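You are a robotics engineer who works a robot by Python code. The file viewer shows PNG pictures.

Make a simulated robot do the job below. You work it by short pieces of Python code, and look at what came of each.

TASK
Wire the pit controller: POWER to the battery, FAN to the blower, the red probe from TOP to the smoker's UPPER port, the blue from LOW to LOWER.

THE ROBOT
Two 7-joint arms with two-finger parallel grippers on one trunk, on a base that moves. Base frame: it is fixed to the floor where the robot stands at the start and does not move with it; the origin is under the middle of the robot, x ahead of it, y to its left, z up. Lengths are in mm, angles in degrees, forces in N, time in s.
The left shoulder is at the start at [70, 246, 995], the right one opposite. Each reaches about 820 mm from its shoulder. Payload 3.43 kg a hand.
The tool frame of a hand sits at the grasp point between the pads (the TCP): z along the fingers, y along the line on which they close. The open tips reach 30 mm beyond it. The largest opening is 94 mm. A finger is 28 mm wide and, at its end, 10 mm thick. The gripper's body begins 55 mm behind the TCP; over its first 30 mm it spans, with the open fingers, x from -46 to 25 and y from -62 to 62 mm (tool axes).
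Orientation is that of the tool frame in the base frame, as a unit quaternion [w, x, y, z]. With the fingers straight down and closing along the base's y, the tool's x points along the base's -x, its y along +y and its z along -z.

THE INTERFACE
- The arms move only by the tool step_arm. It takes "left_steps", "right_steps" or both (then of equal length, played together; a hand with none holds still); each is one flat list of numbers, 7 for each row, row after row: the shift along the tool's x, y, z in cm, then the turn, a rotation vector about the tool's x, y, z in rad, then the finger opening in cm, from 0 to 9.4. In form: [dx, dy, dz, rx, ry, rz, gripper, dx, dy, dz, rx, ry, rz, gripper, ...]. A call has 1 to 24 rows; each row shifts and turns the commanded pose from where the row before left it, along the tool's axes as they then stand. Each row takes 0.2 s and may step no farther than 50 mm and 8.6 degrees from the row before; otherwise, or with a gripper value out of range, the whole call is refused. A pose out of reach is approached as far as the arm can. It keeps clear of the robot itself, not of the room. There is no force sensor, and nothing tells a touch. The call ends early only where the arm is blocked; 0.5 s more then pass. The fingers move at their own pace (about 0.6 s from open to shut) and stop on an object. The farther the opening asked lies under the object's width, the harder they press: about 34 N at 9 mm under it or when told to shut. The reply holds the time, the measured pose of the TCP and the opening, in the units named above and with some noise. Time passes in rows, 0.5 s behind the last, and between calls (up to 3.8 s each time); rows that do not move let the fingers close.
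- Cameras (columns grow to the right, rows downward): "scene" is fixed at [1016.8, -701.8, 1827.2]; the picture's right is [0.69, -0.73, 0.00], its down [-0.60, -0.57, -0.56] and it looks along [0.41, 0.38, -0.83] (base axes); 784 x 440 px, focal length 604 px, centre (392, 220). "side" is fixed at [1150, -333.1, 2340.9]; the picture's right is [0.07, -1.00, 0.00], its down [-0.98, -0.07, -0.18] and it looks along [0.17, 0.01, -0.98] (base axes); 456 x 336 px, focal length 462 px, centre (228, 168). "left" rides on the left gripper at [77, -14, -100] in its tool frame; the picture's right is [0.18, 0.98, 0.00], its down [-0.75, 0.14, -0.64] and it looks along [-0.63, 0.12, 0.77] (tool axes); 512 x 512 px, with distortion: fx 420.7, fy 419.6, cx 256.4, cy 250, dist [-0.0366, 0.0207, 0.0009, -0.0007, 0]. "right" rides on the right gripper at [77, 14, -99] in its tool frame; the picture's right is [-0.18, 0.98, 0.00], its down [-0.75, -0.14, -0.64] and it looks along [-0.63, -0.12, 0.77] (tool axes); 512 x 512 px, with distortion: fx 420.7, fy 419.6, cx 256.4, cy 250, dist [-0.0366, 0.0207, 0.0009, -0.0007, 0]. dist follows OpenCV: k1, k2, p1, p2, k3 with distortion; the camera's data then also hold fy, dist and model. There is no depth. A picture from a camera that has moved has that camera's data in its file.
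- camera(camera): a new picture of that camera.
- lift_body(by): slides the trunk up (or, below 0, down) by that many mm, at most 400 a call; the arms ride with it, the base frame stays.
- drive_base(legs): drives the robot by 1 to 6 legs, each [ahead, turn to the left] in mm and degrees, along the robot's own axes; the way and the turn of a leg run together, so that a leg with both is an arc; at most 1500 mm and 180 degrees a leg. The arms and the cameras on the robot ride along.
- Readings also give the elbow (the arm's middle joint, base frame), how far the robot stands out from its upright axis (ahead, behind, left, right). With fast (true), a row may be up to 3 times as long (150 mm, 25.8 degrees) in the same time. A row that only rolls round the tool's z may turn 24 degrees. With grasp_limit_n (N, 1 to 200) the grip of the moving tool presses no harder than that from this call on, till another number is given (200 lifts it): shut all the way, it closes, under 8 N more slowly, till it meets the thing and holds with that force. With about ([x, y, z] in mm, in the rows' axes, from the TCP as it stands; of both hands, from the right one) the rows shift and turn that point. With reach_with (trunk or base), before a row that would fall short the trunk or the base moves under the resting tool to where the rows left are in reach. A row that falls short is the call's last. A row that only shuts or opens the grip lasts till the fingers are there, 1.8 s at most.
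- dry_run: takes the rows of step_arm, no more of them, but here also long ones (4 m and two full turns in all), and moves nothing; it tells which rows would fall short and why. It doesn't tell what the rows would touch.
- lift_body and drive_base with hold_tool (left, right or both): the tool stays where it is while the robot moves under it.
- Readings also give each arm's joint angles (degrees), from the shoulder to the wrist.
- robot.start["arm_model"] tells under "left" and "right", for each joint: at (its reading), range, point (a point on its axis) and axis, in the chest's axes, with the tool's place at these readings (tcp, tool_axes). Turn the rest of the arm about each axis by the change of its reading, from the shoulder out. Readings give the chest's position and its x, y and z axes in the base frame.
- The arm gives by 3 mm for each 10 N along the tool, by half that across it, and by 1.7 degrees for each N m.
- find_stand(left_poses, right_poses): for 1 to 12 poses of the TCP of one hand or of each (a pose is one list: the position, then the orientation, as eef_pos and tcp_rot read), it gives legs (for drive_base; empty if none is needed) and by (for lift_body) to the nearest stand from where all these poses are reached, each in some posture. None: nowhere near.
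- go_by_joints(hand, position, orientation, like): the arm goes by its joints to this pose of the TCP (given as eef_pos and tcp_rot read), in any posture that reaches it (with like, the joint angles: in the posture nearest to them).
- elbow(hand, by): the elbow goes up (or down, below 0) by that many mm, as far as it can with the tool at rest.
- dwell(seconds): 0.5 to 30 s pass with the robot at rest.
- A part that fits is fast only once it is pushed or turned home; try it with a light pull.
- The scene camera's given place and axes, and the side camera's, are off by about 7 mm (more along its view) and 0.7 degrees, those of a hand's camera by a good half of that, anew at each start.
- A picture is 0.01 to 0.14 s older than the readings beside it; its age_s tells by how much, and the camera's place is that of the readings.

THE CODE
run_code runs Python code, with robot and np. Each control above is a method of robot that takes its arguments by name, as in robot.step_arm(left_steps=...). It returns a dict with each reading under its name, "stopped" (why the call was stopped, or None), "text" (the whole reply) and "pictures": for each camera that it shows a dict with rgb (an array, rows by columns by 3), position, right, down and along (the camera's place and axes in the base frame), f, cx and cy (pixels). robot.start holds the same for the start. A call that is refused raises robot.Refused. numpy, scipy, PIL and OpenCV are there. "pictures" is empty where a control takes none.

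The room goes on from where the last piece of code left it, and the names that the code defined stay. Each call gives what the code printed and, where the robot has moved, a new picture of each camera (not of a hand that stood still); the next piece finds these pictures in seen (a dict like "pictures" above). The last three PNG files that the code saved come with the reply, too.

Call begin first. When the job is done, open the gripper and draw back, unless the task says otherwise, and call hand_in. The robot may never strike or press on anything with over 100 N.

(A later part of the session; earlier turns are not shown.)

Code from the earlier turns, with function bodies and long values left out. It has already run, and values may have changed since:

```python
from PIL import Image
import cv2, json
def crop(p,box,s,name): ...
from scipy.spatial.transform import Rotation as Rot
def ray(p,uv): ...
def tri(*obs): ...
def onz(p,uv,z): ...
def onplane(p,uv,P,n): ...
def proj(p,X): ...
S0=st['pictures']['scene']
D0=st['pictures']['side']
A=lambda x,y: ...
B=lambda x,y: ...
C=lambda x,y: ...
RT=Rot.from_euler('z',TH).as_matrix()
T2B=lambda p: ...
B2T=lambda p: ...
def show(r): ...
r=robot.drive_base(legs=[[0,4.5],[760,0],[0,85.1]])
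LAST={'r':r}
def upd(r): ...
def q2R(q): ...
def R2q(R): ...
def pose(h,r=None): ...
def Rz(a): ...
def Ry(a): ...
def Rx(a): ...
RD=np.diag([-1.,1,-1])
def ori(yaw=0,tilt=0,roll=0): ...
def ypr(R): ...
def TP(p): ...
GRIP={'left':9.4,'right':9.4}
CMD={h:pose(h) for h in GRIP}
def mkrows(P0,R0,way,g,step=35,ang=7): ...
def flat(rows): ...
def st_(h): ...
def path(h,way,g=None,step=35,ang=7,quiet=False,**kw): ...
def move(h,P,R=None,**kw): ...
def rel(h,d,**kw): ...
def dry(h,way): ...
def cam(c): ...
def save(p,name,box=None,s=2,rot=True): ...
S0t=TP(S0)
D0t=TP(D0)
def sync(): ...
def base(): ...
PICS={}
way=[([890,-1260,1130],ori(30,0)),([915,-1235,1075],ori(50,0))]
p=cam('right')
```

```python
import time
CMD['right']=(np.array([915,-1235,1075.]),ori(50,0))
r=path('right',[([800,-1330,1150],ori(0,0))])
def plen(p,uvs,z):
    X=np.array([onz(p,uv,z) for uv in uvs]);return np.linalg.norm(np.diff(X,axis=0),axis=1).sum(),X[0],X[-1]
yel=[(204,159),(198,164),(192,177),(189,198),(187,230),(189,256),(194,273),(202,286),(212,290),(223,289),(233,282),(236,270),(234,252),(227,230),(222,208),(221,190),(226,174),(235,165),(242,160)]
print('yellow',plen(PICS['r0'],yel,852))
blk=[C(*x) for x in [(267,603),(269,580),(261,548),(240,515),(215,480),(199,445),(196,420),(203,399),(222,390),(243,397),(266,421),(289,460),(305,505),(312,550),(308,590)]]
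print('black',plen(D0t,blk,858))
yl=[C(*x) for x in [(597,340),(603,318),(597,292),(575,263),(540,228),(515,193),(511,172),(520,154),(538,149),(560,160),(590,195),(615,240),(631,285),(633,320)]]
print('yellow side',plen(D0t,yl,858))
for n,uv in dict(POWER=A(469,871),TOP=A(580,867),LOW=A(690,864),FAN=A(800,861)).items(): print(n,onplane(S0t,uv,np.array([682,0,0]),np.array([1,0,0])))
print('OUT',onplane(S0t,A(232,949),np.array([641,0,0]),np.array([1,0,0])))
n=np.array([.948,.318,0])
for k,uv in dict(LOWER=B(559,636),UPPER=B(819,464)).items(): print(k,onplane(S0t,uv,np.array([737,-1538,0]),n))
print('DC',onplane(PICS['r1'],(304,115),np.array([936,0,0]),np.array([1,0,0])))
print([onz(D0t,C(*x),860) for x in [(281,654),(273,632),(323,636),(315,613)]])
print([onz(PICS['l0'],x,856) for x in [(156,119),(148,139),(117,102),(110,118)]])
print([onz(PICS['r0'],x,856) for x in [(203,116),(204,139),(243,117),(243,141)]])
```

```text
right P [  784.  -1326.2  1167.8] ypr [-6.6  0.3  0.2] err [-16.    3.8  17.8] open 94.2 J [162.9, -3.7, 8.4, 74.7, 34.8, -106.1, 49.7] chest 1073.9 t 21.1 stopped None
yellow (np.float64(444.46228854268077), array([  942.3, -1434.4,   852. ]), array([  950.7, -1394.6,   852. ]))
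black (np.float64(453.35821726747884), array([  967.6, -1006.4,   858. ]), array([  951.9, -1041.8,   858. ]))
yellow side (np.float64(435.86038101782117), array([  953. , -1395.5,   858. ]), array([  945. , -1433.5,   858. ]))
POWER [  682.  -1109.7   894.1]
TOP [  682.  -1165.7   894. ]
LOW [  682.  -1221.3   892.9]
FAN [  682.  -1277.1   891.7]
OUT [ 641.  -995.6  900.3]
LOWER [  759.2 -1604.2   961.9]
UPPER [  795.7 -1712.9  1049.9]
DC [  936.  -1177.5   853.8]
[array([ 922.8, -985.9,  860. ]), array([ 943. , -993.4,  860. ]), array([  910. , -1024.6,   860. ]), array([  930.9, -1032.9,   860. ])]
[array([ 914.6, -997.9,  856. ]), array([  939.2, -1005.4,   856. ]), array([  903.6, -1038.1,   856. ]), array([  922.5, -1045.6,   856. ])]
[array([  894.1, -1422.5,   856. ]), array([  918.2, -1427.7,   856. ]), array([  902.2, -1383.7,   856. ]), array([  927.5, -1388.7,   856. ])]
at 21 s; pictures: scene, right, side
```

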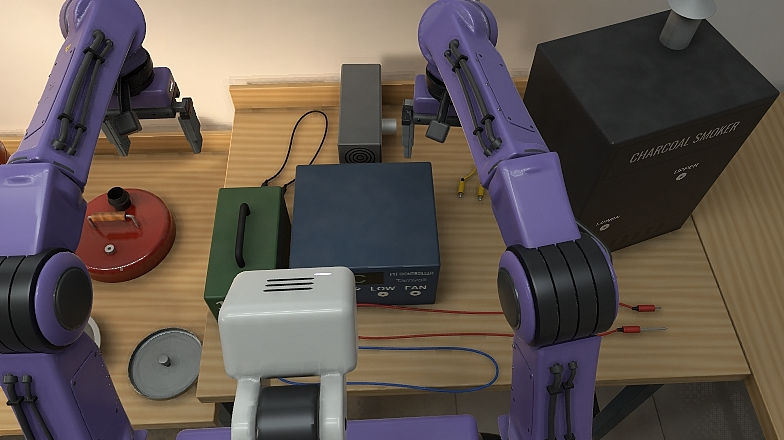

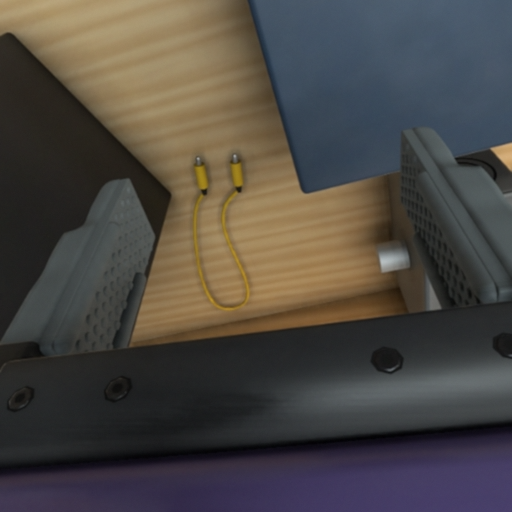

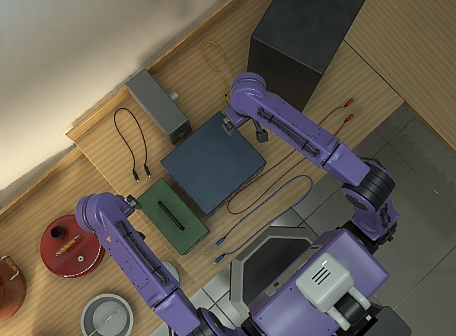

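```python
sync()
def path(h,way,g=None,step=35,ang=7,quiet=False,tol=6,**kw):
    if g is not None: GRIP[h]=g
    rows=mkrows(*CMD[h],way,GRIP[h],step,ang)
    for i in range(0,len(rows),24):
        r=upd(robot.step_arm(**{h+'_steps':flat(rows[i:i+24])},**kw))
        if r['stopped'] or 'short' in r['text']:
            print('STOPPED/SHORT',r['text']);CMD[h]=pose(h);st_(h);raise RuntimeError('stopped')
    CMD[h]=(np.asarray(way[-1][0],float),way[-1][1])
    if not quiet: st_(h)
    if np.linalg.norm(pose(h)[0]-CMD[h][0])>tol: print('BIG ERR',r['text']);raise RuntimeError('err')
    return r
upd(robot.drive_base(legs=[[-220,0]]));sync();print(base())
wr=[([600,-1230,1000],ori(0,10))]
dry('right',wr)
path('right',wr)
```

```text
[   45.2 -1161.2     0.6]
every row is in reach
right P [  600.4 -1229.5  1001.5] ypr [-0.1  9.8  0.1] err [0.4 0.5 1.5] open 94.2 J [152.2, -10.3, 18.4, 86.9, 13.1, -63.8, 41.0] chest 1072.0 t 25.2 stopped None
at 25 s; pictures: scene, right, left, side
```

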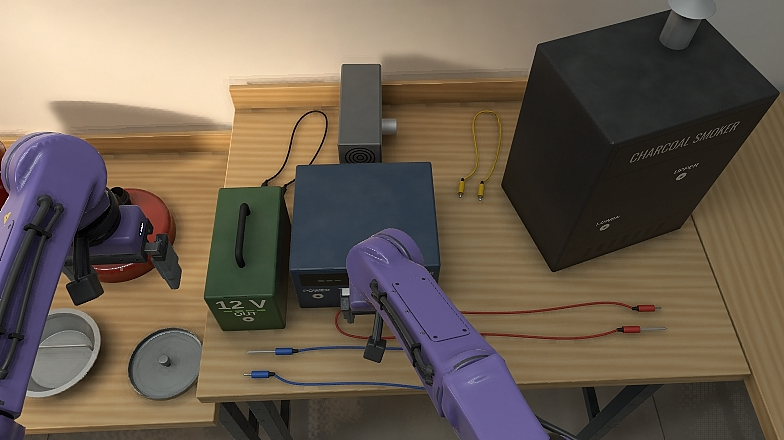

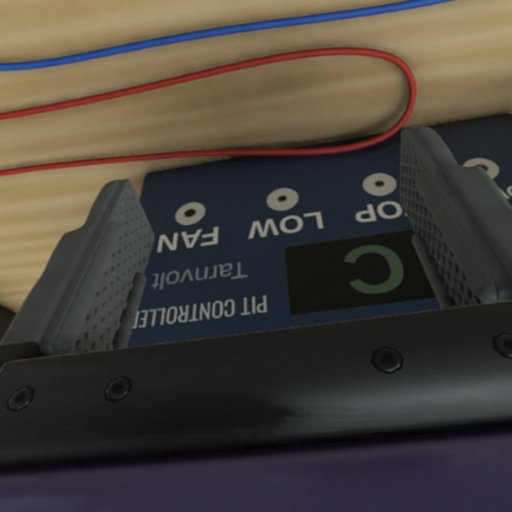

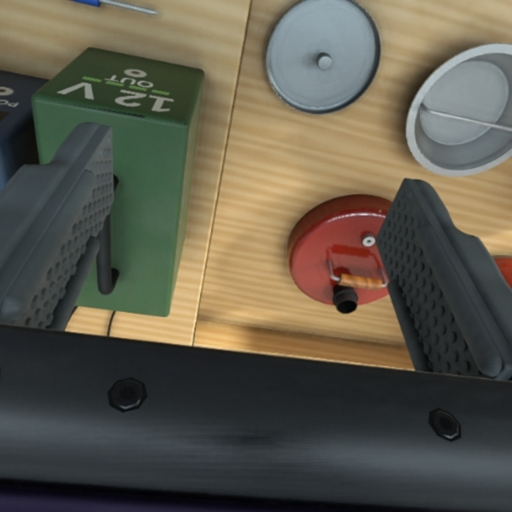

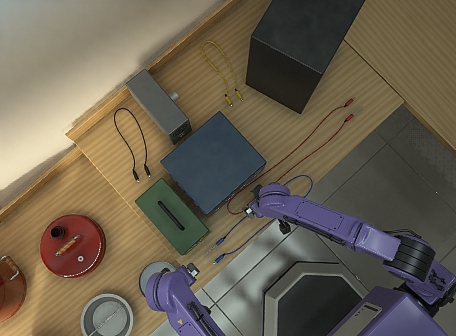

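```python
def shot(h):
    r=robot.camera(camera=h);p=TP(r['pictures'][h])
    if h+'_eef_pos' in r: upd(r)
    if h in GRIP: p['P'],p['R']=pose(h)
    return p
r=robot.camera(camera='right');print(r.keys());print(r['text'])
CAL={'right':[],'left':[]}
poses=[((600,-1230,1000),(0,10,0)),((600,-1180,950),(0,25,0)),((590,-1260,950),(25,25,0)),((590,-1150,960),(-25,25,0)),((560,-1200,950),(0,45,0)),((600,-1200,960),(0,15,20)),((600,-1200,960),(0,15,-20)),((620,-1200,1060),(0,-10,0)),((560,-1120,1000),(20,20,0))]
for P,o in poses: dry('right',[(P,ori(*o))])
```

```text
dict_keys(['stopped', 'text', 'taken', 'pictures'])
taken
every row is in reach
every row is in reach
every row is in reach
every row is in reach
every row is in reach
every row is in reach
every row is in reach
every row is in reach
every row is in reach
at 25 s; pictures: scene, side
```

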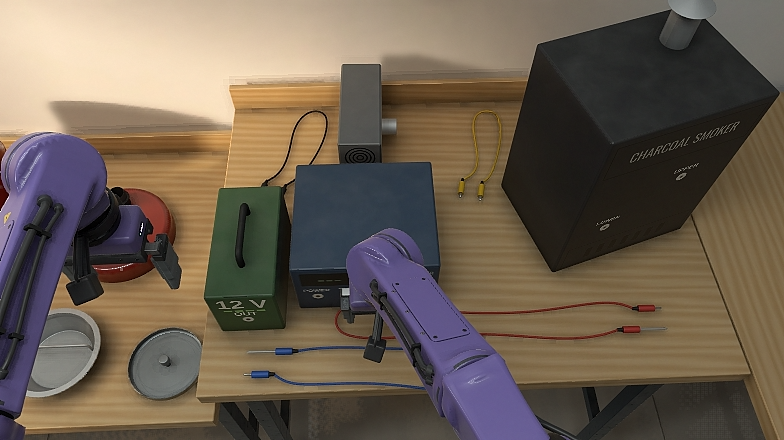

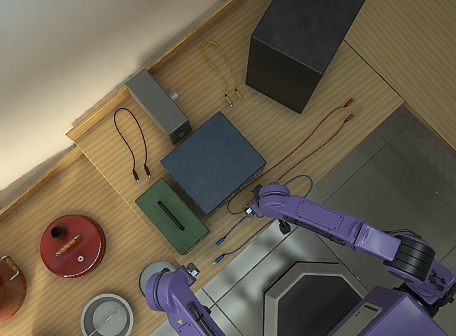

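```python
def shot(h,wait=0.5):
    if wait: upd(robot.dwell(seconds=wait))
    p=cam(h)
    if h in GRIP: p['P'],p['R']=pose(h)
    p['name']=h
    return p
for P,o in poses:
    move('right',P,ori(*o),quiet=True)
    p=shot('right');CAL['right'].append(p)
    with np.printoptions(precision=4):
        print(p['R'].T@(p['position']-p['P']),p['R'].T@p['right'],p['R'].T@p['along'],p['P']-np.array(P),ypr(p['R'])-o)
def mosaic(ps,name,n=3,s=1.0,rot=True):
    ims=[(np.ascontiguousarray(p['rgb'][:360][::-1,::-1]) if rot else p['rgb'][:360]) for p in ps]
    while len(ims)%n: ims.append(ims[0]*0)
    M=np.vstack([np.hstack(ims[i:i+n]) for i in range(0,len(ims),n)])
    Image.fromarray(M).resize((int(M.shape[1]*s),int(M.shape[0]*s)),Image.BICUBIC).save(name)
mosaic(CAL['right'],'a.png')
```

```text
[ 77.3863  14.9654 -99.5615] [-0.1829  0.9832 -0.0018] [-0.6324 -0.1163  0.7658] [-0.089   0.3307  1.9   ] [-0.067  -0.0876  0.1784]
[  78.0248   14.9666 -100.4083] [-0.1855  0.9827 -0.0014] [-0.6313 -0.1181  0.7665] [ 0.17   -0.7364  1.5   ] [0.1729 0.0358 0.1713]
[ 76.6416  15.8972 -98.0489] [-0.1841  0.9829 -0.0011] [-0.6303 -0.1173  0.7674] [-1.1448 -1.7622  1.2   ] [-0.0728  0.1877 -0.0314]
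[ 77.7353  17.196  -97.523 ] [-0.1864  0.9824  0.0003] [-0.6315 -0.12    0.7661] [-2.4308 -1.2834  2.9   ] [ 0.3065  0.005  -0.0787]
[ 74.9945  15.5015 -98.8176] [-0.1816  0.9833 -0.0001] [-0.6321 -0.1167  0.766 ] [-1.7816 -2.1438 -0.3   ] [0.0713 0.1844 0.1862]
[  76.361    14.8584 -100.0521] [-0.1857  0.9827 -0.0012] [-0.6301 -0.1181  0.7675] [-0.8813 -0.3105  0.4   ] [0.3346 0.2344 0.1905]
[  76.7126   15.4404 -100.4048] [-0.1844  0.9829 -0.0019] [-0.6313 -0.1169  0.7666] [-1.1601 -0.0237  0.7   ] [0.1466 0.0647 0.0136]
[ 76.569   15.1481 -99.9581] [-0.1851  0.9827  0.0018] [-0.6299 -0.12    0.7674] [-1.4407 -0.7941  1.    ] [ 0.0121 -0.03    0.1298]
[ 76.829   15.8546 -99.9209] [-0.1852  0.9826  0.0011] [-0.6307 -0.1198  0.7667] [-1.1283  0.0916  1.7   ] [ 0.4532 -0.0688  0.198 ]
at 44 s; pictures: scene, right, side, a.png
```

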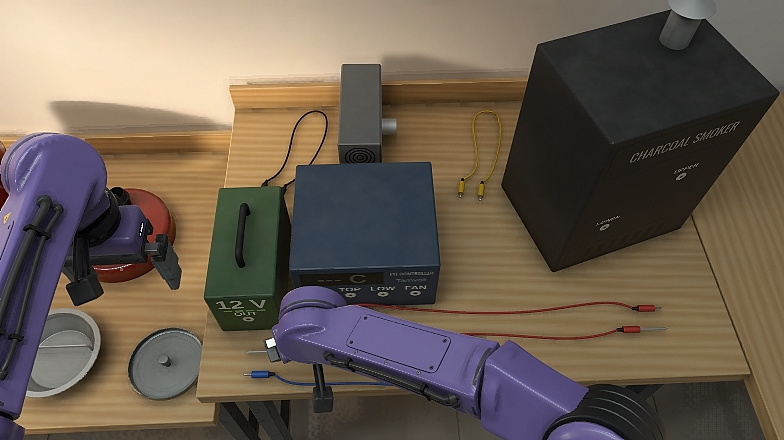

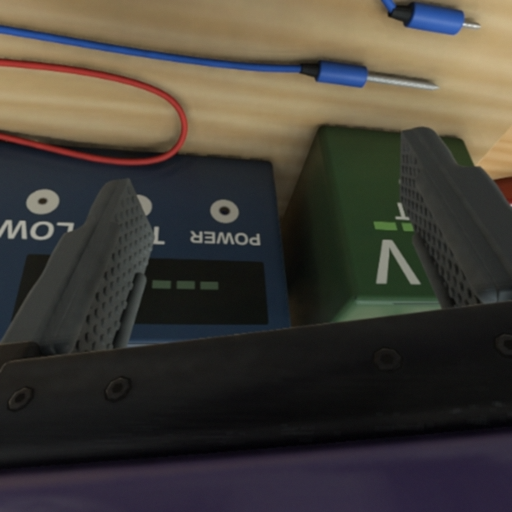

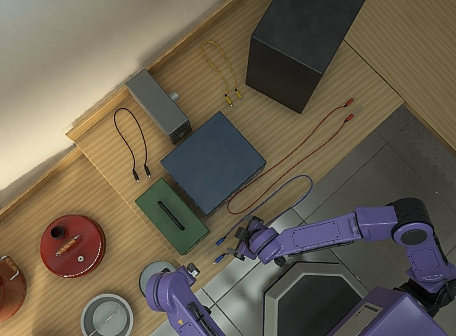

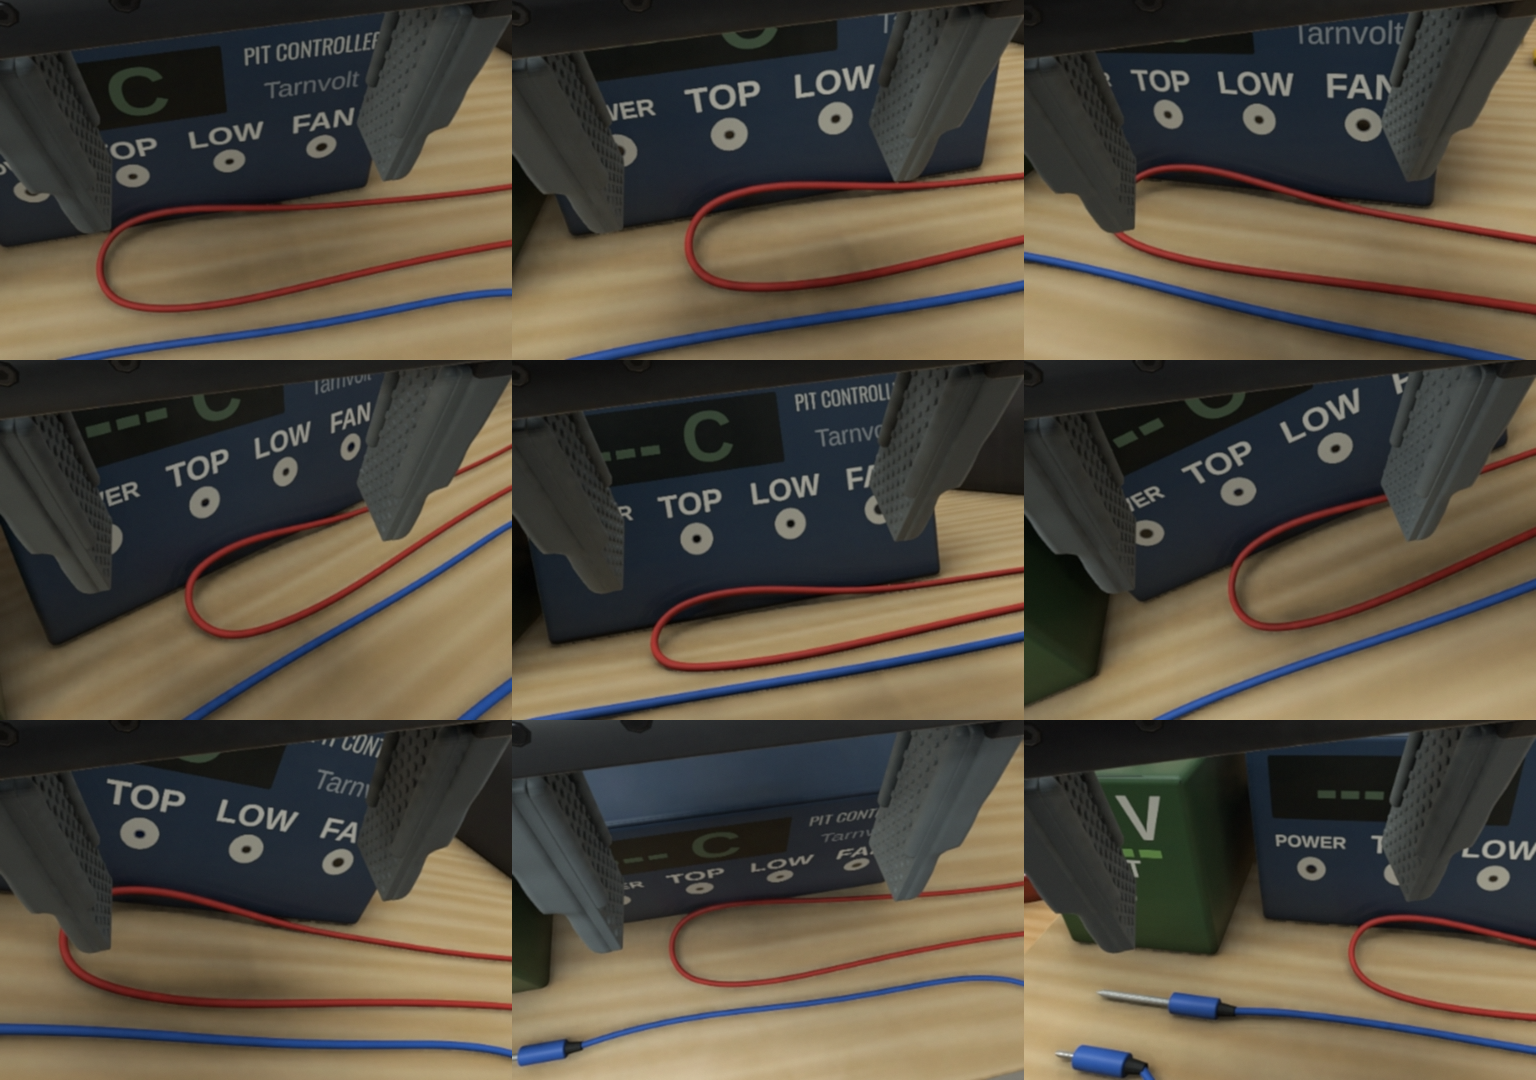

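```python
from scipy.optimize import least_squares
from scipy import ndimage as ndi
def ring(p,uv,win=40,s=4):
    x0,y0=int(round(uv[0]))-win,int(round(uv[1]))-win
    im=cv2.copyMakeBorder(p['rgb'],200,200,200,200,cv2.BORDER_CONSTANT,value=0)
    if not(0<uv[0]<512 and 0<uv[1]<340): return None
    c=im[y0+200:y0+200+2*win,x0+200:x0+200+2*win].min(axis=2).astype(np.float32)
    c=cv2.resize(c,None,fx=s,fy=s,interpolation=cv2.INTER_CUBIC)
    best=None
    th=(np.percentile(c,97)+np.percentile(c,30))/2
    cs,hi=cv2.findContours((c>th).astype(np.uint8),cv2.RETR_EXTERNAL,cv2.CHAIN_APPROX_NONE)
    for k in cs:
        if len(k)<120: continue
        (cx,cy),(a,b),an=cv2.fitEllipse(k)
        q=(k[:,0]-[cx,cy])@Rz(an)[:2,:2]
        e=np.abs(np.hypot(q[:,0]/(a/2),q[:,1]/(b/2))-1)*min(a,b)/2/s
        m=np.zeros(c.shape,np.uint8);cv2.drawContours(m,[k],-1,1,-1)
        fill=(c[m>0]>th).mean()
        ce=np.array([x0+(cx+.5)/s-.5,y0+(cy+.5)/s-.5]);d=np.linalg.norm(ce-uv)
        if e.max()<0.8 and fill>0.7 and d<16 and (best is None or d<best[3]): best=(ce,a/s,b/s,d)
    return best
SOCK=dict(POWER=np.array([682,-1110,894.]),TOP=np.array([682,-1166,894.]),LOW=np.array([682,-1221,893.]),FAN=np.array([682,-1277,892.]),OUT=np.array([641,-996,900.]))
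def getobs(ps,h):
    o=[]
    for i,p in enumerate(ps):
        for k,X in SOCK.items():
            b=ring(p,proj(p,X))
            if b: o.append((h,i,k,b[0],b[2]))
    return o
obs=getobs(CAL['right'],'right');print(len(obs))
def corr(p,c):
    q=dict(p);M=np.array([p['right'],p['down'],p['along']]).T
    U,_,Vt=np.linalg.svd(M);M=U@Vt
    q['position']=p['position']+M@c[:3];M=M@Rot.from_rotvec(np.radians(c[3:6])).as_matrix()
    q['right'],q['down'],q['along']=M.T
    return q
def fit(obs):
    ks=sorted({o[2] for o in obs});hs=sorted({o[0] for o in obs})
    def res(x):
        c={h:x[6*i:6*i+6] for i,h in enumerate(hs)};X={k:x[6*len(hs)+3*i:][:3] for i,k in enumerate(ks)}
        r=[proj(corr(CAL[h][i],c[h]),X[k])-uv for h,i,k,uv,_ in obs]
        return np.concatenate(r+[c[h]/np.array([4,4,4,.4,.4,.4])*0.5 for h in hs])
    s=least_squares(res,np.concatenate([np.zeros(6*len(hs))]+[SOCK[k] for k in ks]))
    x=s.x;rr=s.fun[:2*len(obs)].reshape(-1,2)
    sd=np.sqrt(np.diag(np.linalg.inv(s.jac.T@s.jac)))*rr.std()
    return {h:x[6*i:6*i+6] for i,h in enumerate(hs)},{k:x[6*len(hs)+3*i:][:3] for i,k in enumerate(ks)},rr,sd
cc,XX,rr,sd=fit(obs)
with np.printoptions(precision=2):
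    print(cc,XX,rr.std(),sd)
    for o,e in zip(obs,rr): print(o[1],o[2],e,round(o[4]*np.linalg.norm(XX[o[2]]-CAL['right'][o[1]]['position'])/420,1))
```

```text
12
{'right': array([-5.98, -3.87, -3.84, -0.72,  0.08,  0.71])} {'FAN': array([  668.15, -1283.45,   909.87]), 'LOW': array([  670.8 , -1228.83,   907.26]), 'POWER': array([-1484.35, -1415.37,  2449.71]), 'TOP': array([  671.13, -1173.44,   908.24])} 0.5393437038113378 [1.03e+00 1.26e+00 8.42e-01 2.50e-01 2.10e-01 1.39e-01 1.03e+00 8.58e-01 1.27e+00 6.23e-01 6.53e-01 6.55e-01 5.37e+08 7.40e+07 3.84e+08 5.67e-01 6.11e-01
 5.47e-01]
0 TOP [-0.64 -0.7 ] 19.6
0 LOW [-0.41 -1.01] 18.3
0 FAN [-0.29  0.12] 18.4
2 TOP [-0.33  1.2 ] 19.1
2 LOW [-0.16  0.97] 18.4
5 TOP [ 0.51 -0.01] 18.5
6 TOP [ 0.22 -0.77] 19.5
7 TOP [0.23 0.35] 19.0
7 LOW [0.68 0.61] 18.8
7 FAN [ 0.35 -0.11] 19.1
8 POWER [-0.  0.] 163.2
8 LOW [-0.09 -0.5 ] 22.6
at 44 s; pictures: none, as the robot has not moved
```

```python
SOCK.update({k:XX[k] for k in('FAN','LOW','TOP')});SOCK['POWER']=2*XX['TOP']-XX['LOW'];SOCK['OUT']=np.array([630,-1003,914.])
CC={'right':cc['right'],'left':np.zeros(6)}
def getobs(h):
    o=[]
    for i,p in enumerate(CAL[h]):
        for k,X in SOCK.items():
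            b=ring(p,proj(corr(p,CC[h]),X))
            if b: o.append((h,i,k,b[0],b[2]))
    return o
obs=getobs('right');print(len(obs))
obs=[o for o in obs if sum(x[2]==o[2] for x in obs)>1]
cc,XX,rr,sd=fit(obs)
with np.printoptions(precision=2):
    print(cc,XX,rr.std(),sd)
    for o,e in zip(obs,rr): print(o[1],o[2],e,round(o[4]*np.linalg.norm(XX[o[2]]-CAL['right'][o[1]]['position'])/420,1))
```

```text
23
{'right': array([-4.27, -2.9 , -3.82, -0.47, -0.28,  0.61])} {'FAN': array([  669.6 , -1284.22,   907.33]), 'LOW': array([  669.71, -1228.85,   908.48]), 'TOP': array([  670.49, -1173.62,   908.81])} 0.8988478980023367 [1.17 1.45 1.06 0.28 0.24 0.2  0.66 0.76 0.74 0.57 0.67 0.64 0.57 0.63 0.65]
0 TOP [-0.78 -0.58] 19.5
0 LOW [-0.74 -0.7 ] 18.2
0 FAN [-0.63 -0.93] 18.5
1 TOP [ 1.6  -1.35] 18.4
1 LOW [ 1.88 -1.36] 18.5
2 TOP [0.01 1.92] 18.9
2 LOW [0.17 2.15] 18.0
2 FAN [-0.3   1.54] 18.8
3 TOP [-0.3   1.34] 18.3
3 LOW [-0.5  1. ] 18.3
3 FAN [-0.1 -0.1] 18.9
4 TOP [ 0.15 -1.2 ] 18.8
4 LOW [-0.74 -1.12] 18.2
5 TOP [0.03 0.18] 18.2
5 LOW [-0.01  0.31] 18.3
6 TOP [-0.86 -0.54] 19.2
6 LOW [-0.57 -0.55] 18.1
6 FAN [ 0.11 -1.11] 18.9
7 TOP [0.21 0.3 ] 19.0
7 LOW [0.56 0.32] 18.6
7 FAN [1.11 0.63] 19.3
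8 LOW [-0.29  0.02] 22.2
at 44 s; pictures: none, as the robot has not moved
```

```python
t0=time.time()
ps=[cam('right') for i in range(8)]
print(time.time()-t0)
with np.printoptions(precision=3):
    print(np.array([[*p['position'],*p['along'],*p['right']] for p in ps]))
    print([ring(p,(225,211))[0] for p in ps])
    rs=[upd(robot.dwell(seconds=.5)) for i in range(6)]
    print(np.array([[*pose('right',r)[0],*ypr(pose('right',r)[1]),r['clock'],r['chest position'][2]] for r in rs]))
```

```text
7.970945596694946
[[  453.825 -1142.415  1069.5       0.842     0.188    -0.506    -0.18      0.981     0.066]
 [  453.825 -1142.415  1069.5       0.842     0.188    -0.506    -0.18      0.981     0.066]
 [  453.825 -1142.415  1069.5       0.842     0.188    -0.506    -0.18      0.981     0.066]
 [  453.825 -1142.415  1069.5       0.842     0.188    -0.506    -0.18      0.981     0.066]
 [  453.825 -1142.415  1069.5       0.842     0.188    -0.506    -0.18      0.981     0.066]
 [  453.825 -1142.415  1069.5       0.842     0.188    -0.506    -0.18      0.981     0.066]
 [  453.825 -1142.415  1069.5       0.842     0.188    -0.506    -0.18      0.981     0.066]
 [  453.825 -1142.415  1069.5       0.842     0.188    -0.506    -0.18      0.981     0.066]]
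[array([223.995, 210.867]), array([224.004, 210.866]), array([223.998, 210.865]), array([224.002, 210.861]), array([223.988, 210.864]), array([223.995, 210.863]), array([223.998, 210.862]), array([223.999, 210.863])]
[[  559.011 -1120.052  1001.7      20.453    19.931     0.198    44.4    1073.1  ]
 [  559.011 -1120.052  1001.7      20.453    19.931     0.198    44.9    1073.1  ]
 [  559.011 -1120.052  1001.7      20.453    19.931     0.198    45.5    1073.1  ]
 [  559.011 -1120.052  1001.7      20.453    19.931     0.198    46.     1073.1  ]
 [  559.011 -1120.052  1001.7      20.453    19.931     0.198    46.5    1073.1  ]
 [  559.011 -1120.052  1001.7      20.453    19.931     0.198    47.     1073.1  ]]
at 47 s; pictures: scene, side
```

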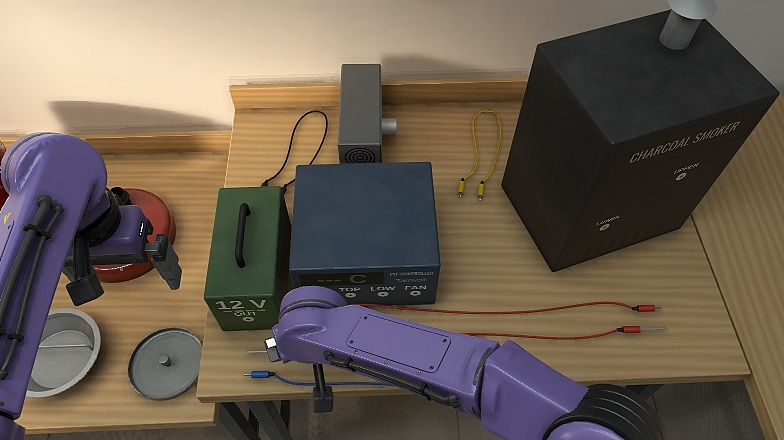

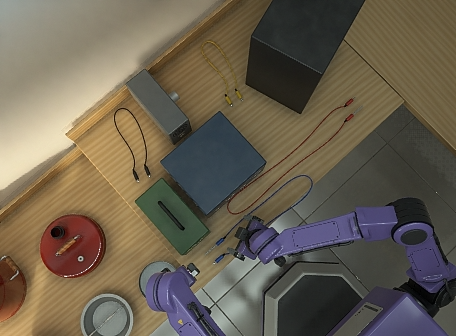

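```python
def orth(M):
    U,_,Vt=np.linalg.svd(M);return U@Vt
MN={'right':(np.array([77,14.,-99]),orth(np.array([[-.1845,.9828,0],[-.7533,-.1414,-.6423],[-.6312,-.1185,.7665]]).T)),
    'left':(np.array([77,-14.,-100]),orth(np.array([[.1845,.9828,0],[-.7533,.1414,-.6423],[-.6312,.1185,.7665]]).T))}
for p,(P,o) in zip(CAL['right'],poses): p['Pc'],p['Rc']=np.array(P,float),ori(*o)
def toolfromcam(p):
    t,M=MN[p['name']];Mc=orth(np.array([p['right'],p['down'],p['along']]).T);R=Mc@M.T;return p['position']-R@t,R
def blend(p,w):
    src=[(p['Pc'],p['Rc']),(p['P'],p['R']),toolfromcam(p)];w=np.array(w,float)/sum(w)
    return sum(a*s[0] for a,s in zip(w,src)),orth(sum(a*s[1] for a,s in zip(w,src)))
def mkcam(p,P,R,c):
    t,M=MN[p['name']];q=dict(p);q['position']=P+R@(t+M@c[:3]);q['right'],q['down'],q['along']=(R@M@Rot.from_rotvec(np.radians(c[3:6])).as_matrix()).T
    q['Pb'],q['Rb']=P,R
    return q
def fit(obs,w):
    ks=sorted({o[2] for o in obs});hs=sorted({o[0] for o in obs})
    B_={(h,i):blend(p,w) for h in hs for i,p in enumerate(CAL[h])}
    def res(x):
        c={h:x[6*i:6*i+6] for i,h in enumerate(hs)};X={k:x[6*len(hs)+3*i:][:3] for i,k in enumerate(ks)}
        r=[proj(mkcam(CAL[h][i],*B_[h,i],c[h]),X[k])-uv for h,i,k,uv,_ in obs]
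        return np.concatenate(r+[c[h]/np.array([4,4,4,.4,.4,.4])*0.5 for h in hs])
    s=least_squares(res,np.concatenate([np.zeros(6*len(hs))]+[SOCK[k] for k in ks]))
    x=s.x;rr=s.fun[:2*len(obs)].reshape(-1,2)
    sd=np.sqrt(np.diag(np.linalg.inv(s.jac.T@s.jac)))*rr.std()
    return {h:x[6*i:6*i+6] for i,h in enumerate(hs)},{k:x[6*len(hs)+3*i:][:3] for i,k in enumerate(ks)},rr,sd
with np.printoptions(precision=2):
    for w in [(1,0,0),(0,1,0),(0,0,1),(0,1,1),(1,1,1),(2,1,1)]:
        cc,XX,rr,sd=fit(obs,w);print(w,round(rr.std(),2),cc,XX)
```

```text
(1, 0, 0) 0.76 {'right': array([-2.17,  0.58, -2.7 ,  0.05, -0.49,  0.43])} {'FAN': array([  669.96, -1283.55,   908.41]), 'LOW': array([  670.42, -1228.75,   908.91]), 'TOP': array([  671.28, -1174.  ,   908.97])}
(0, 1, 0) 1.03 {'right': array([-2.11, -1.49, -4.25, -0.26, -0.55,  0.49])} {'FAN': array([  668.7 , -1284.8 ,   908.98]), 'LOW': array([  669.54, -1229.4 ,   909.05]), 'TOP': array([  670.1 , -1174.33,   909.41])}
(0, 0, 1) 0.9 {'right': array([-4.27, -2.9 , -3.82, -0.47, -0.28,  0.61])} {'FAN': array([  669.6 , -1284.22,   907.33]), 'LOW': array([  669.71, -1228.85,   908.48]), 'TOP': array([  670.49, -1173.62,   908.81])}
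(0, 1, 1) 0.68 {'right': array([-3.09, -2.13, -3.91, -0.35, -0.44,  0.55])} {'FAN': array([  669.15, -1284.47,   908.18]), 'LOW': array([  669.64, -1229.1 ,   908.79]), 'TOP': array([  670.31, -1173.99,   909.14])}
(1, 1, 1) 0.46 {'right': array([-2.78, -1.21, -3.45, -0.21, -0.46,  0.51])} {'FAN': array([  669.42, -1284.15,   908.26]), 'LOW': array([  669.9 , -1228.98,   908.83]), 'TOP': array([  670.64, -1174.  ,   909.09])}
(2, 1, 1) 0.44 {'right': array([-2.62, -0.76, -3.24, -0.15, -0.47,  0.49])} {'FAN': array([  669.55, -1283.99,   908.3 ]), 'LOW': array([  670.03, -1228.92,   908.85]), 'TOP': array([  670.8 , -1174.  ,   909.06])}
at 47 s; pictures: none, as the robot has not moved
```

```python
def shot(h,wait=0.5):
    if wait: upd(robot.dwell(seconds=wait))
    p=cam(h);p['name']=h
    if h in GRIP:
        p['P'],p['R']=pose(h);p['Pc'],p['Rc']=CMD[h]
        p['raw']={k:p[k] for k in('position','right','down','along')}
    return p
def toolfromcam(p):
    q=p.get('raw',p)
    t,M=MN[p['name']];Mc=orth(np.array([q['right'],q['down'],q['along']]).T);R=Mc@M.T;return q['position']-R@t,R
def cal(p,w=(1,1,1)): return mkcam(p,*blend(p,w),CC[p['name']])
def look(h,wait=.5,w=(1,1,1)): return cal(shot(h,wait),w)
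cc,XX,rr,sd=fit(obs,(1,1,1));CC.update(cc);SOCK.update(XX)
pr=[((570,-1030,960),(10,25,0)),((600,-1115,940),(0,25,0)),((630,-1170,925),(0,25,0)),((630,-1230,925),(0,20,0)),((600,-1290,960),(45,20,0)),((620,-1200,1060),(60,-10,0)),((620,-1230,1060),(-50,-10,0)),((530,-1250,960),(0,60,0))]
for P,o in pr:
    move('right',P,ori(*o),quiet=True);CAL['right'].append(shot('right'))
move('right',(540,-1450,1100),ori(0,10))
pl=[((560,-1000,1080),(0,10,0)),((570,-1005,950),(0,25,0)),((590,-1120,1000),(0,10,0)),((600,-1160,950),(0,25,0)),((590,-1220,950),(25,25,0)),((590,-1130,960),(-25,25,0)),((560,-1140,950),(0,45,0)),((600,-1160,960),(0,15,20)),((600,-1160,960),(0,15,-20)),((630,-1170,925),(0,25,0)),((620,-1180,1060),(0,-10,0)),((620,-1150,1060),(-60,-10,0)),((620,-1180,1060),(40,-10,0)),((560,-1060,1000),(-15,20,0)),((540,-1030,960),(10,50,0))]
for P,o in pl:
    move('left',P,ori(*o),quiet=True);CAL['left'].append(shot('left'))
mosaic(CAL['right'][9:],'a.png',s=.8);mosaic(CAL['left'],'b.png',n=4,s=.7)
```

```text
right P [  538.3 -1450.9  1101.9] ypr [ 0.6 10.1  0.3] err [-1.7 -0.9  1.9] open 94.2 J [157.9, 50.9, 40.7, 100.9, -25.5, -103.1, 65.7] chest 1072.9 t 67.7 stopped None
at 102 s; pictures: scene, right, left, side, a.png, b.png
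```

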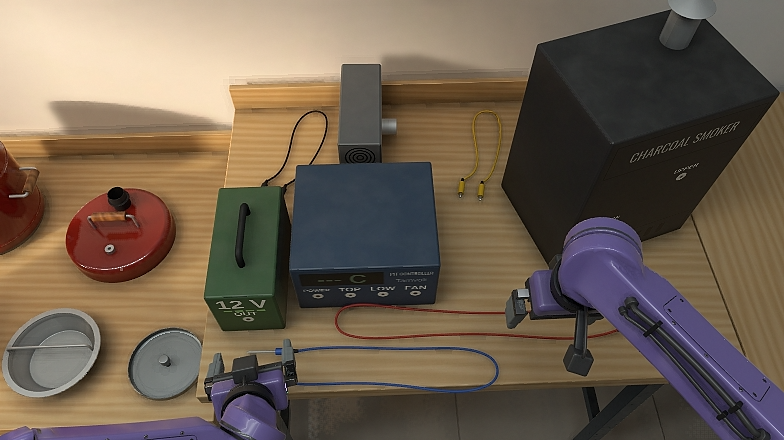

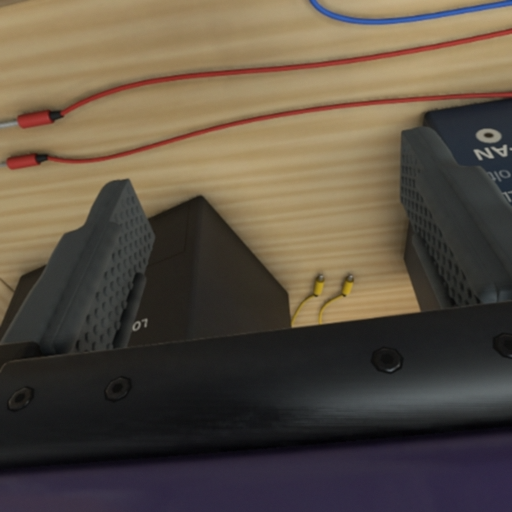

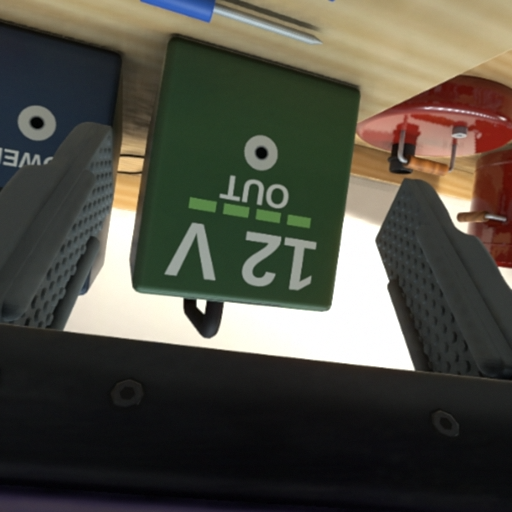

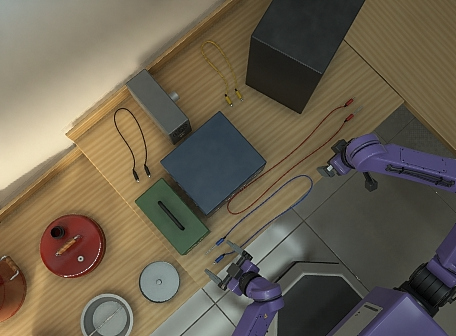

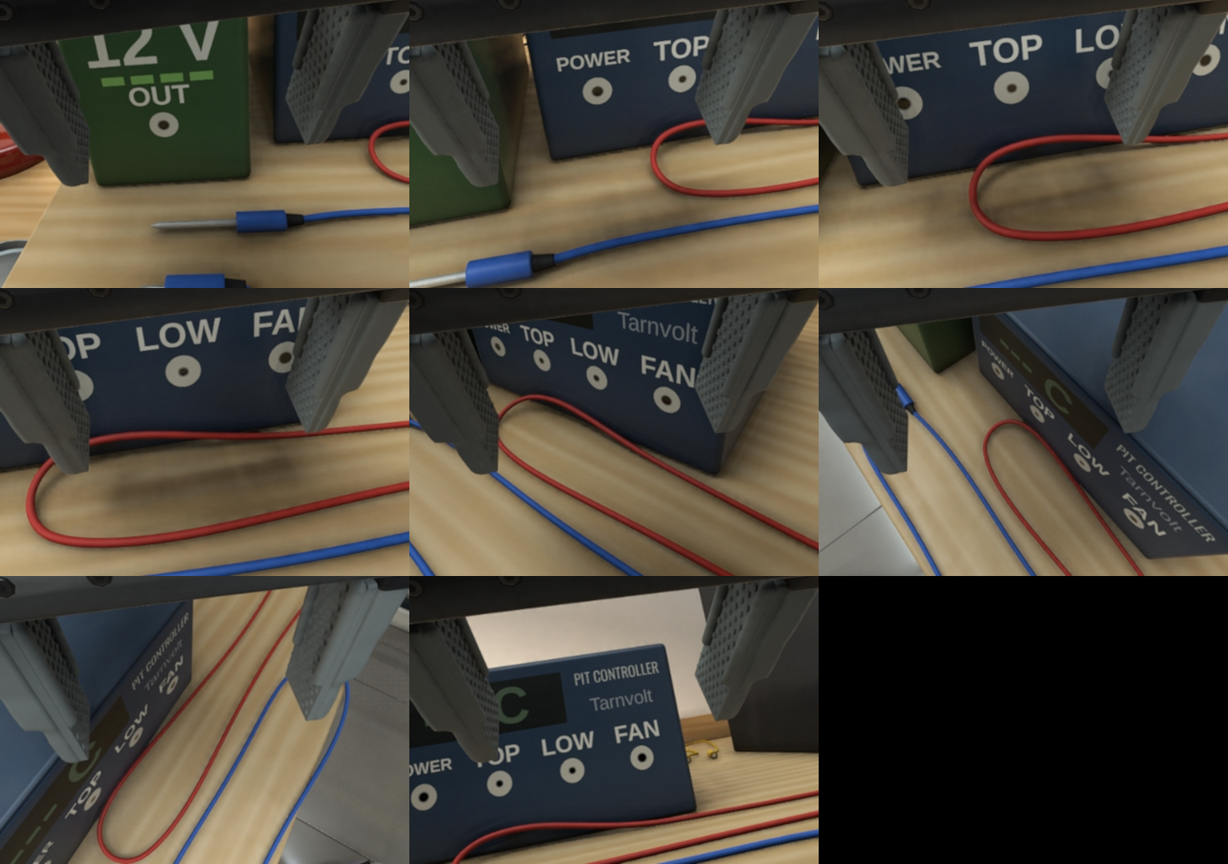

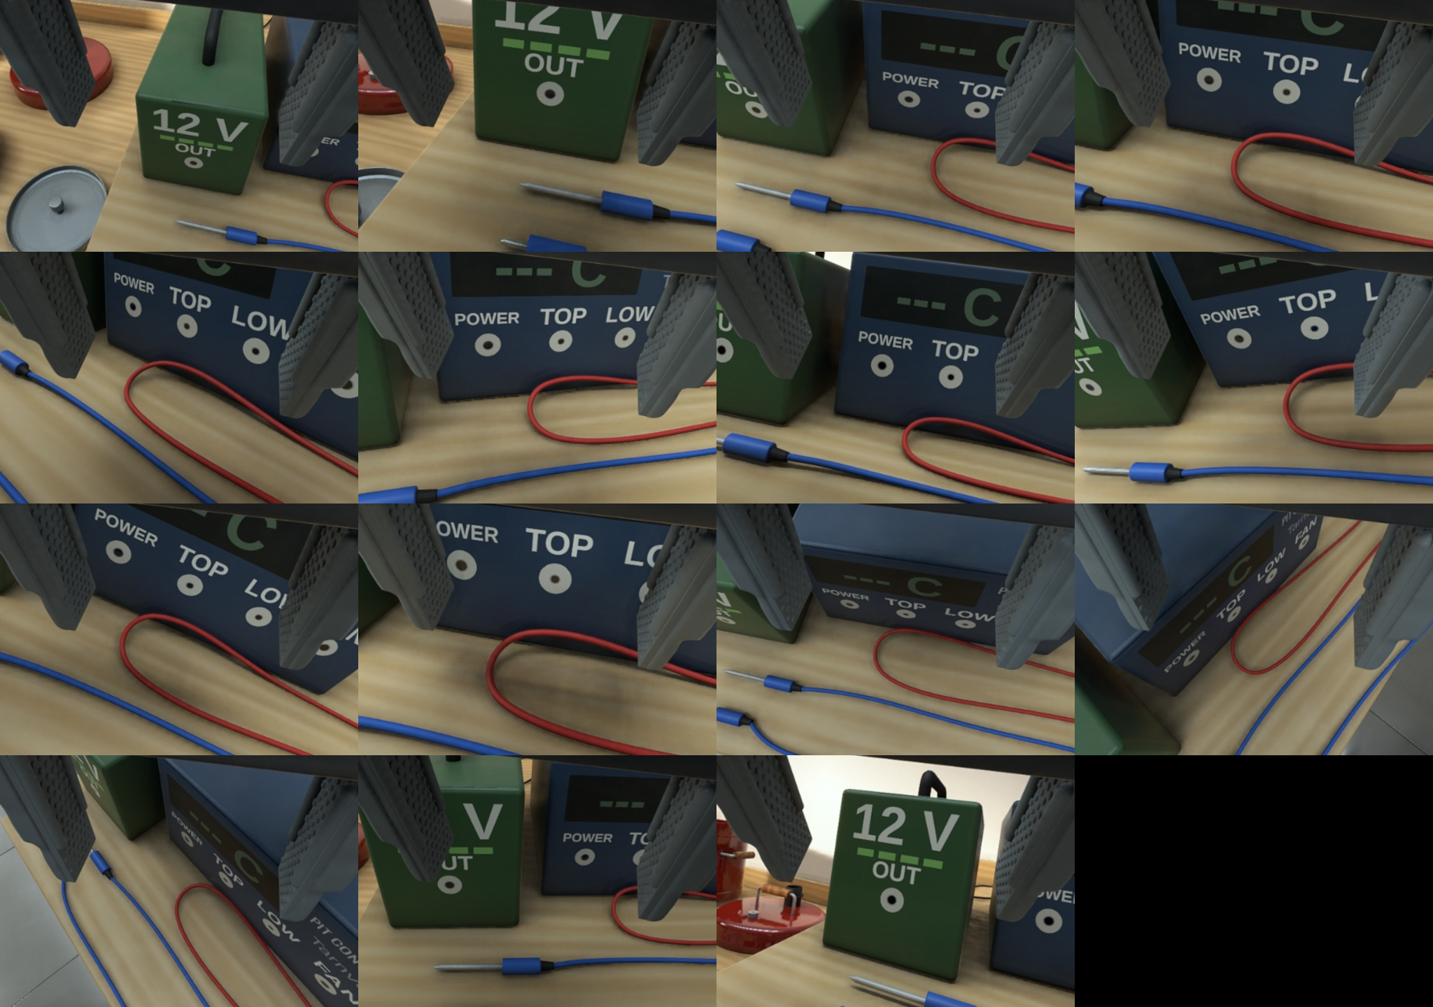

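```python
def ring(p,uv,win=40,s=4,maxd=16):
    x0,y0=int(round(uv[0]))-win,int(round(uv[1]))-win
    if not(0<uv[0]<512 and 0<uv[1]<340): return None
    im=cv2.copyMakeBorder(p['rgb'],200,200,200,200,cv2.BORDER_CONSTANT,value=0)
    c=im[y0+200:y0+200+2*win,x0+200:x0+200+2*win].min(axis=2).astype(np.float32)
    c=cv2.resize(c,None,fx=s,fy=s,interpolation=cv2.INTER_CUBIC)
    best=None
    cen=c[(win-14)*s:(win+14)*s,(win-14)*s:(win+14)*s]
    th=(np.percentile(cen,92)+np.percentile(c,20))/2
    cs,hi=cv2.findContours((c>th).astype(np.uint8),cv2.RETR_EXTERNAL,cv2.CHAIN_APPROX_NONE)
    for k in cs:
        if len(k)<100: continue
        (cx,cy),(a,b),an=cv2.fitEllipse(k)
        if not(15<max(a,b)/s<70): continue
        q=(k[:,0]-[cx,cy])@Rz(an)[:2,:2]
        e=np.abs(np.hypot(q[:,0]/(a/2),q[:,1]/(b/2))-1)*min(a,b)/2/s
        m=np.zeros(c.shape,np.uint8);cv2.drawContours(m,[k],-1,1,-1)
        fill=(c[m>0]>th).mean()
        ce=np.array([x0+(cx+.5)/s-.5,y0+(cy+.5)/s-.5]);d=np.linalg.norm(ce-uv)
        if e.max()<1.0 and fill>0.7 and d<maxd and (best is None or d<best[3]): best=(ce,a/s,b/s,d)
    return best
def getobs(h,maxd=16):
    o=[]
    for i,p in enumerate(CAL[h]):
        for k,X in SOCK.items():
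            b=ring(p,proj(cal(p),X),maxd=maxd)
            if b and 16<b[2]*np.dot(X-p['position'],p['along'])/420<26: o.append((h,i,k,b[0],b[2]))
    return o
for md in (20,6):
    obs=getobs('right',md)+getobs('left',md)
    cc,XX,rr,sd=fit(obs,(1,1,1));CC.update(cc);SOCK.update(XX)
    with np.printoptions(precision=2): print(len(obs),cc,XX,rr.std(),sd,np.abs(rr).max())
with np.printoptions(precision=2):
    for w in [(1,0,0),(0,1,0),(0,0,1),(0,1,1),(1,1,1),(2,1,1),(1,1,2)]:
        cc,XX,rr,sd=fit(obs,w);print(w,round(rr.std(),2),cc,XX['TOP'])
```

```text
81 {'left': array([-0.8 , -1.41,  7.54,  0.2 ,  0.49,  0.06]), 'right': array([-1.55,  0.38, -3.02,  0.03, -0.63,  0.24])} {'FAN': array([  669.38, -1283.21,   909.64]), 'LOW': array([  669.93, -1228.52,   909.72]), 'OUT': array([  633.61, -1004.75,   910.23]), 'POWER': array([  671.28, -1118.65,   909.81]), 'TOP': array([  670.72, -1173.55,   909.65])} 0.5923905286651857 [0.35 0.44 0.28 0.09 0.08 0.06 0.35 0.45 0.3  0.09 0.08 0.06 0.2  0.18 0.26 0.16 0.14 0.21 0.32 0.19 0.26 0.19 0.14 0.21 0.16 0.13 0.2 ] 1.5375501952970012
81 {'left': array([-0.8 , -1.4 ,  7.55,  0.2 ,  0.49,  0.06]), 'right': array([-1.55,  0.38, -3.02,  0.03, -0.63,  0.24])} {'FAN': array([  669.38, -1283.21,   909.64]), 'LOW': array([  669.94, -1228.52,   909.72]), 'OUT': array([  633.6 , -1004.75,   910.23]), 'POWER': array([  671.28, -1118.65,   909.81]), 'TOP': array([  670.72, -1173.55,   909.65])} 0.5916173689909268 [0.35 0.44 0.28 0.09 0.08 0.06 0.35 0.45 0.3  0.09 0.08 0.06 0.2  0.18 0.26 0.16 0.14 0.21 0.32 0.19 0.26 0.19 0.14 0.21 0.16 0.13 0.2 ] 1.537425541645291
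(1, 0, 0) 0.93 {'left': array([-0.8 , -1.79,  8.54,  0.22,  0.43,  0.13]), 'right': array([-0.22,  1.25, -2.8 ,  0.06, -0.89,  0.22])} [  671.92 -1173.63   909.5 ]
(0, 1, 0) 0.95 {'left': array([-0.83, -2.52,  7.25,  0.08,  0.4 ,  0.14]), 'right': array([-1.18,  0.06, -3.21,  0.11, -0.57,  0.23])} [  670.06 -1173.52   909.36]
(0, 0, 1) 1.02 {'left': array([-0.77,  0.09,  6.72,  0.29,  0.65, -0.11]), 'right': array([-3.26, -0.23, -3.25, -0.11, -0.42,  0.28])} [  670.22 -1173.48   910.08]
(0, 1, 1) 0.76 {'left': array([-0.79, -1.21,  7.02,  0.19,  0.52,  0.02]), 'right': array([-2.21, -0.07, -3.19,  0.01, -0.5 ,  0.26])} [  670.13 -1173.5    909.72]
(1, 1, 1) 0.59 {'left': array([-0.8 , -1.4 ,  7.55,  0.2 ,  0.49,  0.06]), 'right': array([-1.55,  0.38, -3.02,  0.03, -0.63,  0.24])} [  670.72 -1173.55   909.65]
(2, 1, 1) 0.6 {'left': array([-0.8 , -1.5 ,  7.8 ,  0.2 ,  0.48,  0.07]), 'right': array([-1.22,  0.6 , -2.96,  0.04, -0.69,  0.24])} [  671.02 -1173.57   909.61]
(1, 1, 2) 0.65 {'left': array([-0.79, -1.03,  7.35,  0.22,  0.53,  0.02]), 'right': array([-1.98,  0.23, -3.07, -0.  , -0.58,  0.25])} [  670.6  -1173.53   909.76]
at 102 s; pictures: none, as the robot has not moved
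```

```python
from PIL import ImageDraw
def zoom(p,c,w=60,s=8,marks=(),lines=(),gain=1.0,h=None):
    h=h or w
    x0,y0=int(round(c[0]))-w,int(round(c[1]))-h
    a=np.clip(p['rgb'].astype(float)*gain,0,255).astype(np.uint8)
    im=Image.fromarray(a).crop((x0,y0,x0+2*w,y0+2*h)).resize((int(2*w*s),int(2*h*s)),Image.BICUBIC)
    d=ImageDraw.Draw(im);f=lambda q:((q[0]-x0+.5)*s,(q[1]-y0+.5)*s)
    for x in range((x0//10+1)*10,x0+2*w,10):
        X=f((x,0))[0];d.line([X,0,X,8],fill='white')
        if x%20==0:d.text((X-8,10),str(x),fill='white')
    for y in range((y0//10+1)*10,y0+2*h,10):
        Y=f((0,y))[1];d.line([0,Y,8,Y],fill='white')
        if y%20==0:d.text((10,Y-5),str(y),fill='white')
    for m in marks:
        X,Y=f(m);d.line([X-5,Y,X+5,Y],fill='magenta');d.line([X,Y-5,X,Y+5],fill='magenta')
    for l in lines: d.line([f(q) for q in l],fill='cyan')
    return im
def tile(ims,name,n=None):
    n=n or len(ims);w=max(i.width for i in ims);h=max(i.height for i in ims)
    M=Image.new('RGB',(w*n,h*((len(ims)+n-1)//n)))
    for k,i in enumerate(ims): M.paste(i,((k%n)*w,(k//n)*h))
    M.save(name)
# blue body centroid in all views
def colmask(p,col):
    a=p['rgb'].astype(float);r,g,b=a[...,0],a[...,1],a[...,2]
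    if col=='blue': return (b>1.7*r)&(b>70)&(b>1.3*g)
    if col=='red': return (r>1.9*g)&(r>60)&(r>1.9*b)
    if col=='yellow': return (b<0.42*r)&(r>70)&(g>0.65*r)
ob=[]
for h in CAL:
    for i,p in enumerate(CAL[h]):
        q=cal(p);uv=proj(q,[592,-1060,868])
        if not(30<uv[0]<480 and 20<uv[1]<300): continue
        m=ndi.binary_opening(colmask(p,'blue'),iterations=4);l,n=ndi.label(m)
        for k in range(1,n+1):
            cy,cx=ndi.center_of_mass(l==k)
            if np.hypot(cx-uv[0],cy-uv[1])<25 and (l==k).sum()>150: ob.append((q,(cx,cy)));print(h,i,uv,cx,cy,(l==k).sum())
print(tri(*ob))
a=cal(CAL['left'][13]);b=cal(CAL['right'][9]);c=cal(CAL['left'][14])
tile([zoom(a,(320,58),100,6,h=40),zoom(b,(230,84),100,6,h=40)],'a.png',1)
tile([zoom(c,(260,60),110,5,h=55,gain=1.5)],'b.png')
```

```text
right 8 [341.5  73. ] 342.32288037166086 74.4541231126597 861
right 9 [183.  84.] 184.33668341708542 85.29061976549414 1194
right 10 [397.1  23.8] 400.44153785176377 22.637732857709075 2523
right 14 [408.4 223.5] 405.47430830039525 224.1304347826087 253
left 0 [164.1  22.7] 165.80317040951124 22.418758256274767 757
left 1 [123.5  67.1] 125.68077388149939 67.36759371221282 1654
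left 2 [375.3  71.7] 378.9787052810903 72.51022146507665 1174
left 6 [462.   81.6] 467.58322147651006 82.93959731543625 1490
left 7 [401.1  44.6] 406.66640746500775 44.51710730948678 1286
left 10 [422.2 101.2] 423.64469453376205 102.15594855305466 622
left 12 [369.6 205.2] 369.48333333333335 207.55714285714285 420
left 13 [277.5  58.9] 278.86064769381744 59.75564278704612 1019
(array([  592.4, -1058.8,   868. ]), [0.6, 0.7, 0.5, 2.6, 0.7, 0.5, 0.9, 1.3, 1.7, 0.1, 0.9, 0.5])
at 102 s; pictures: a.png, b.png
```

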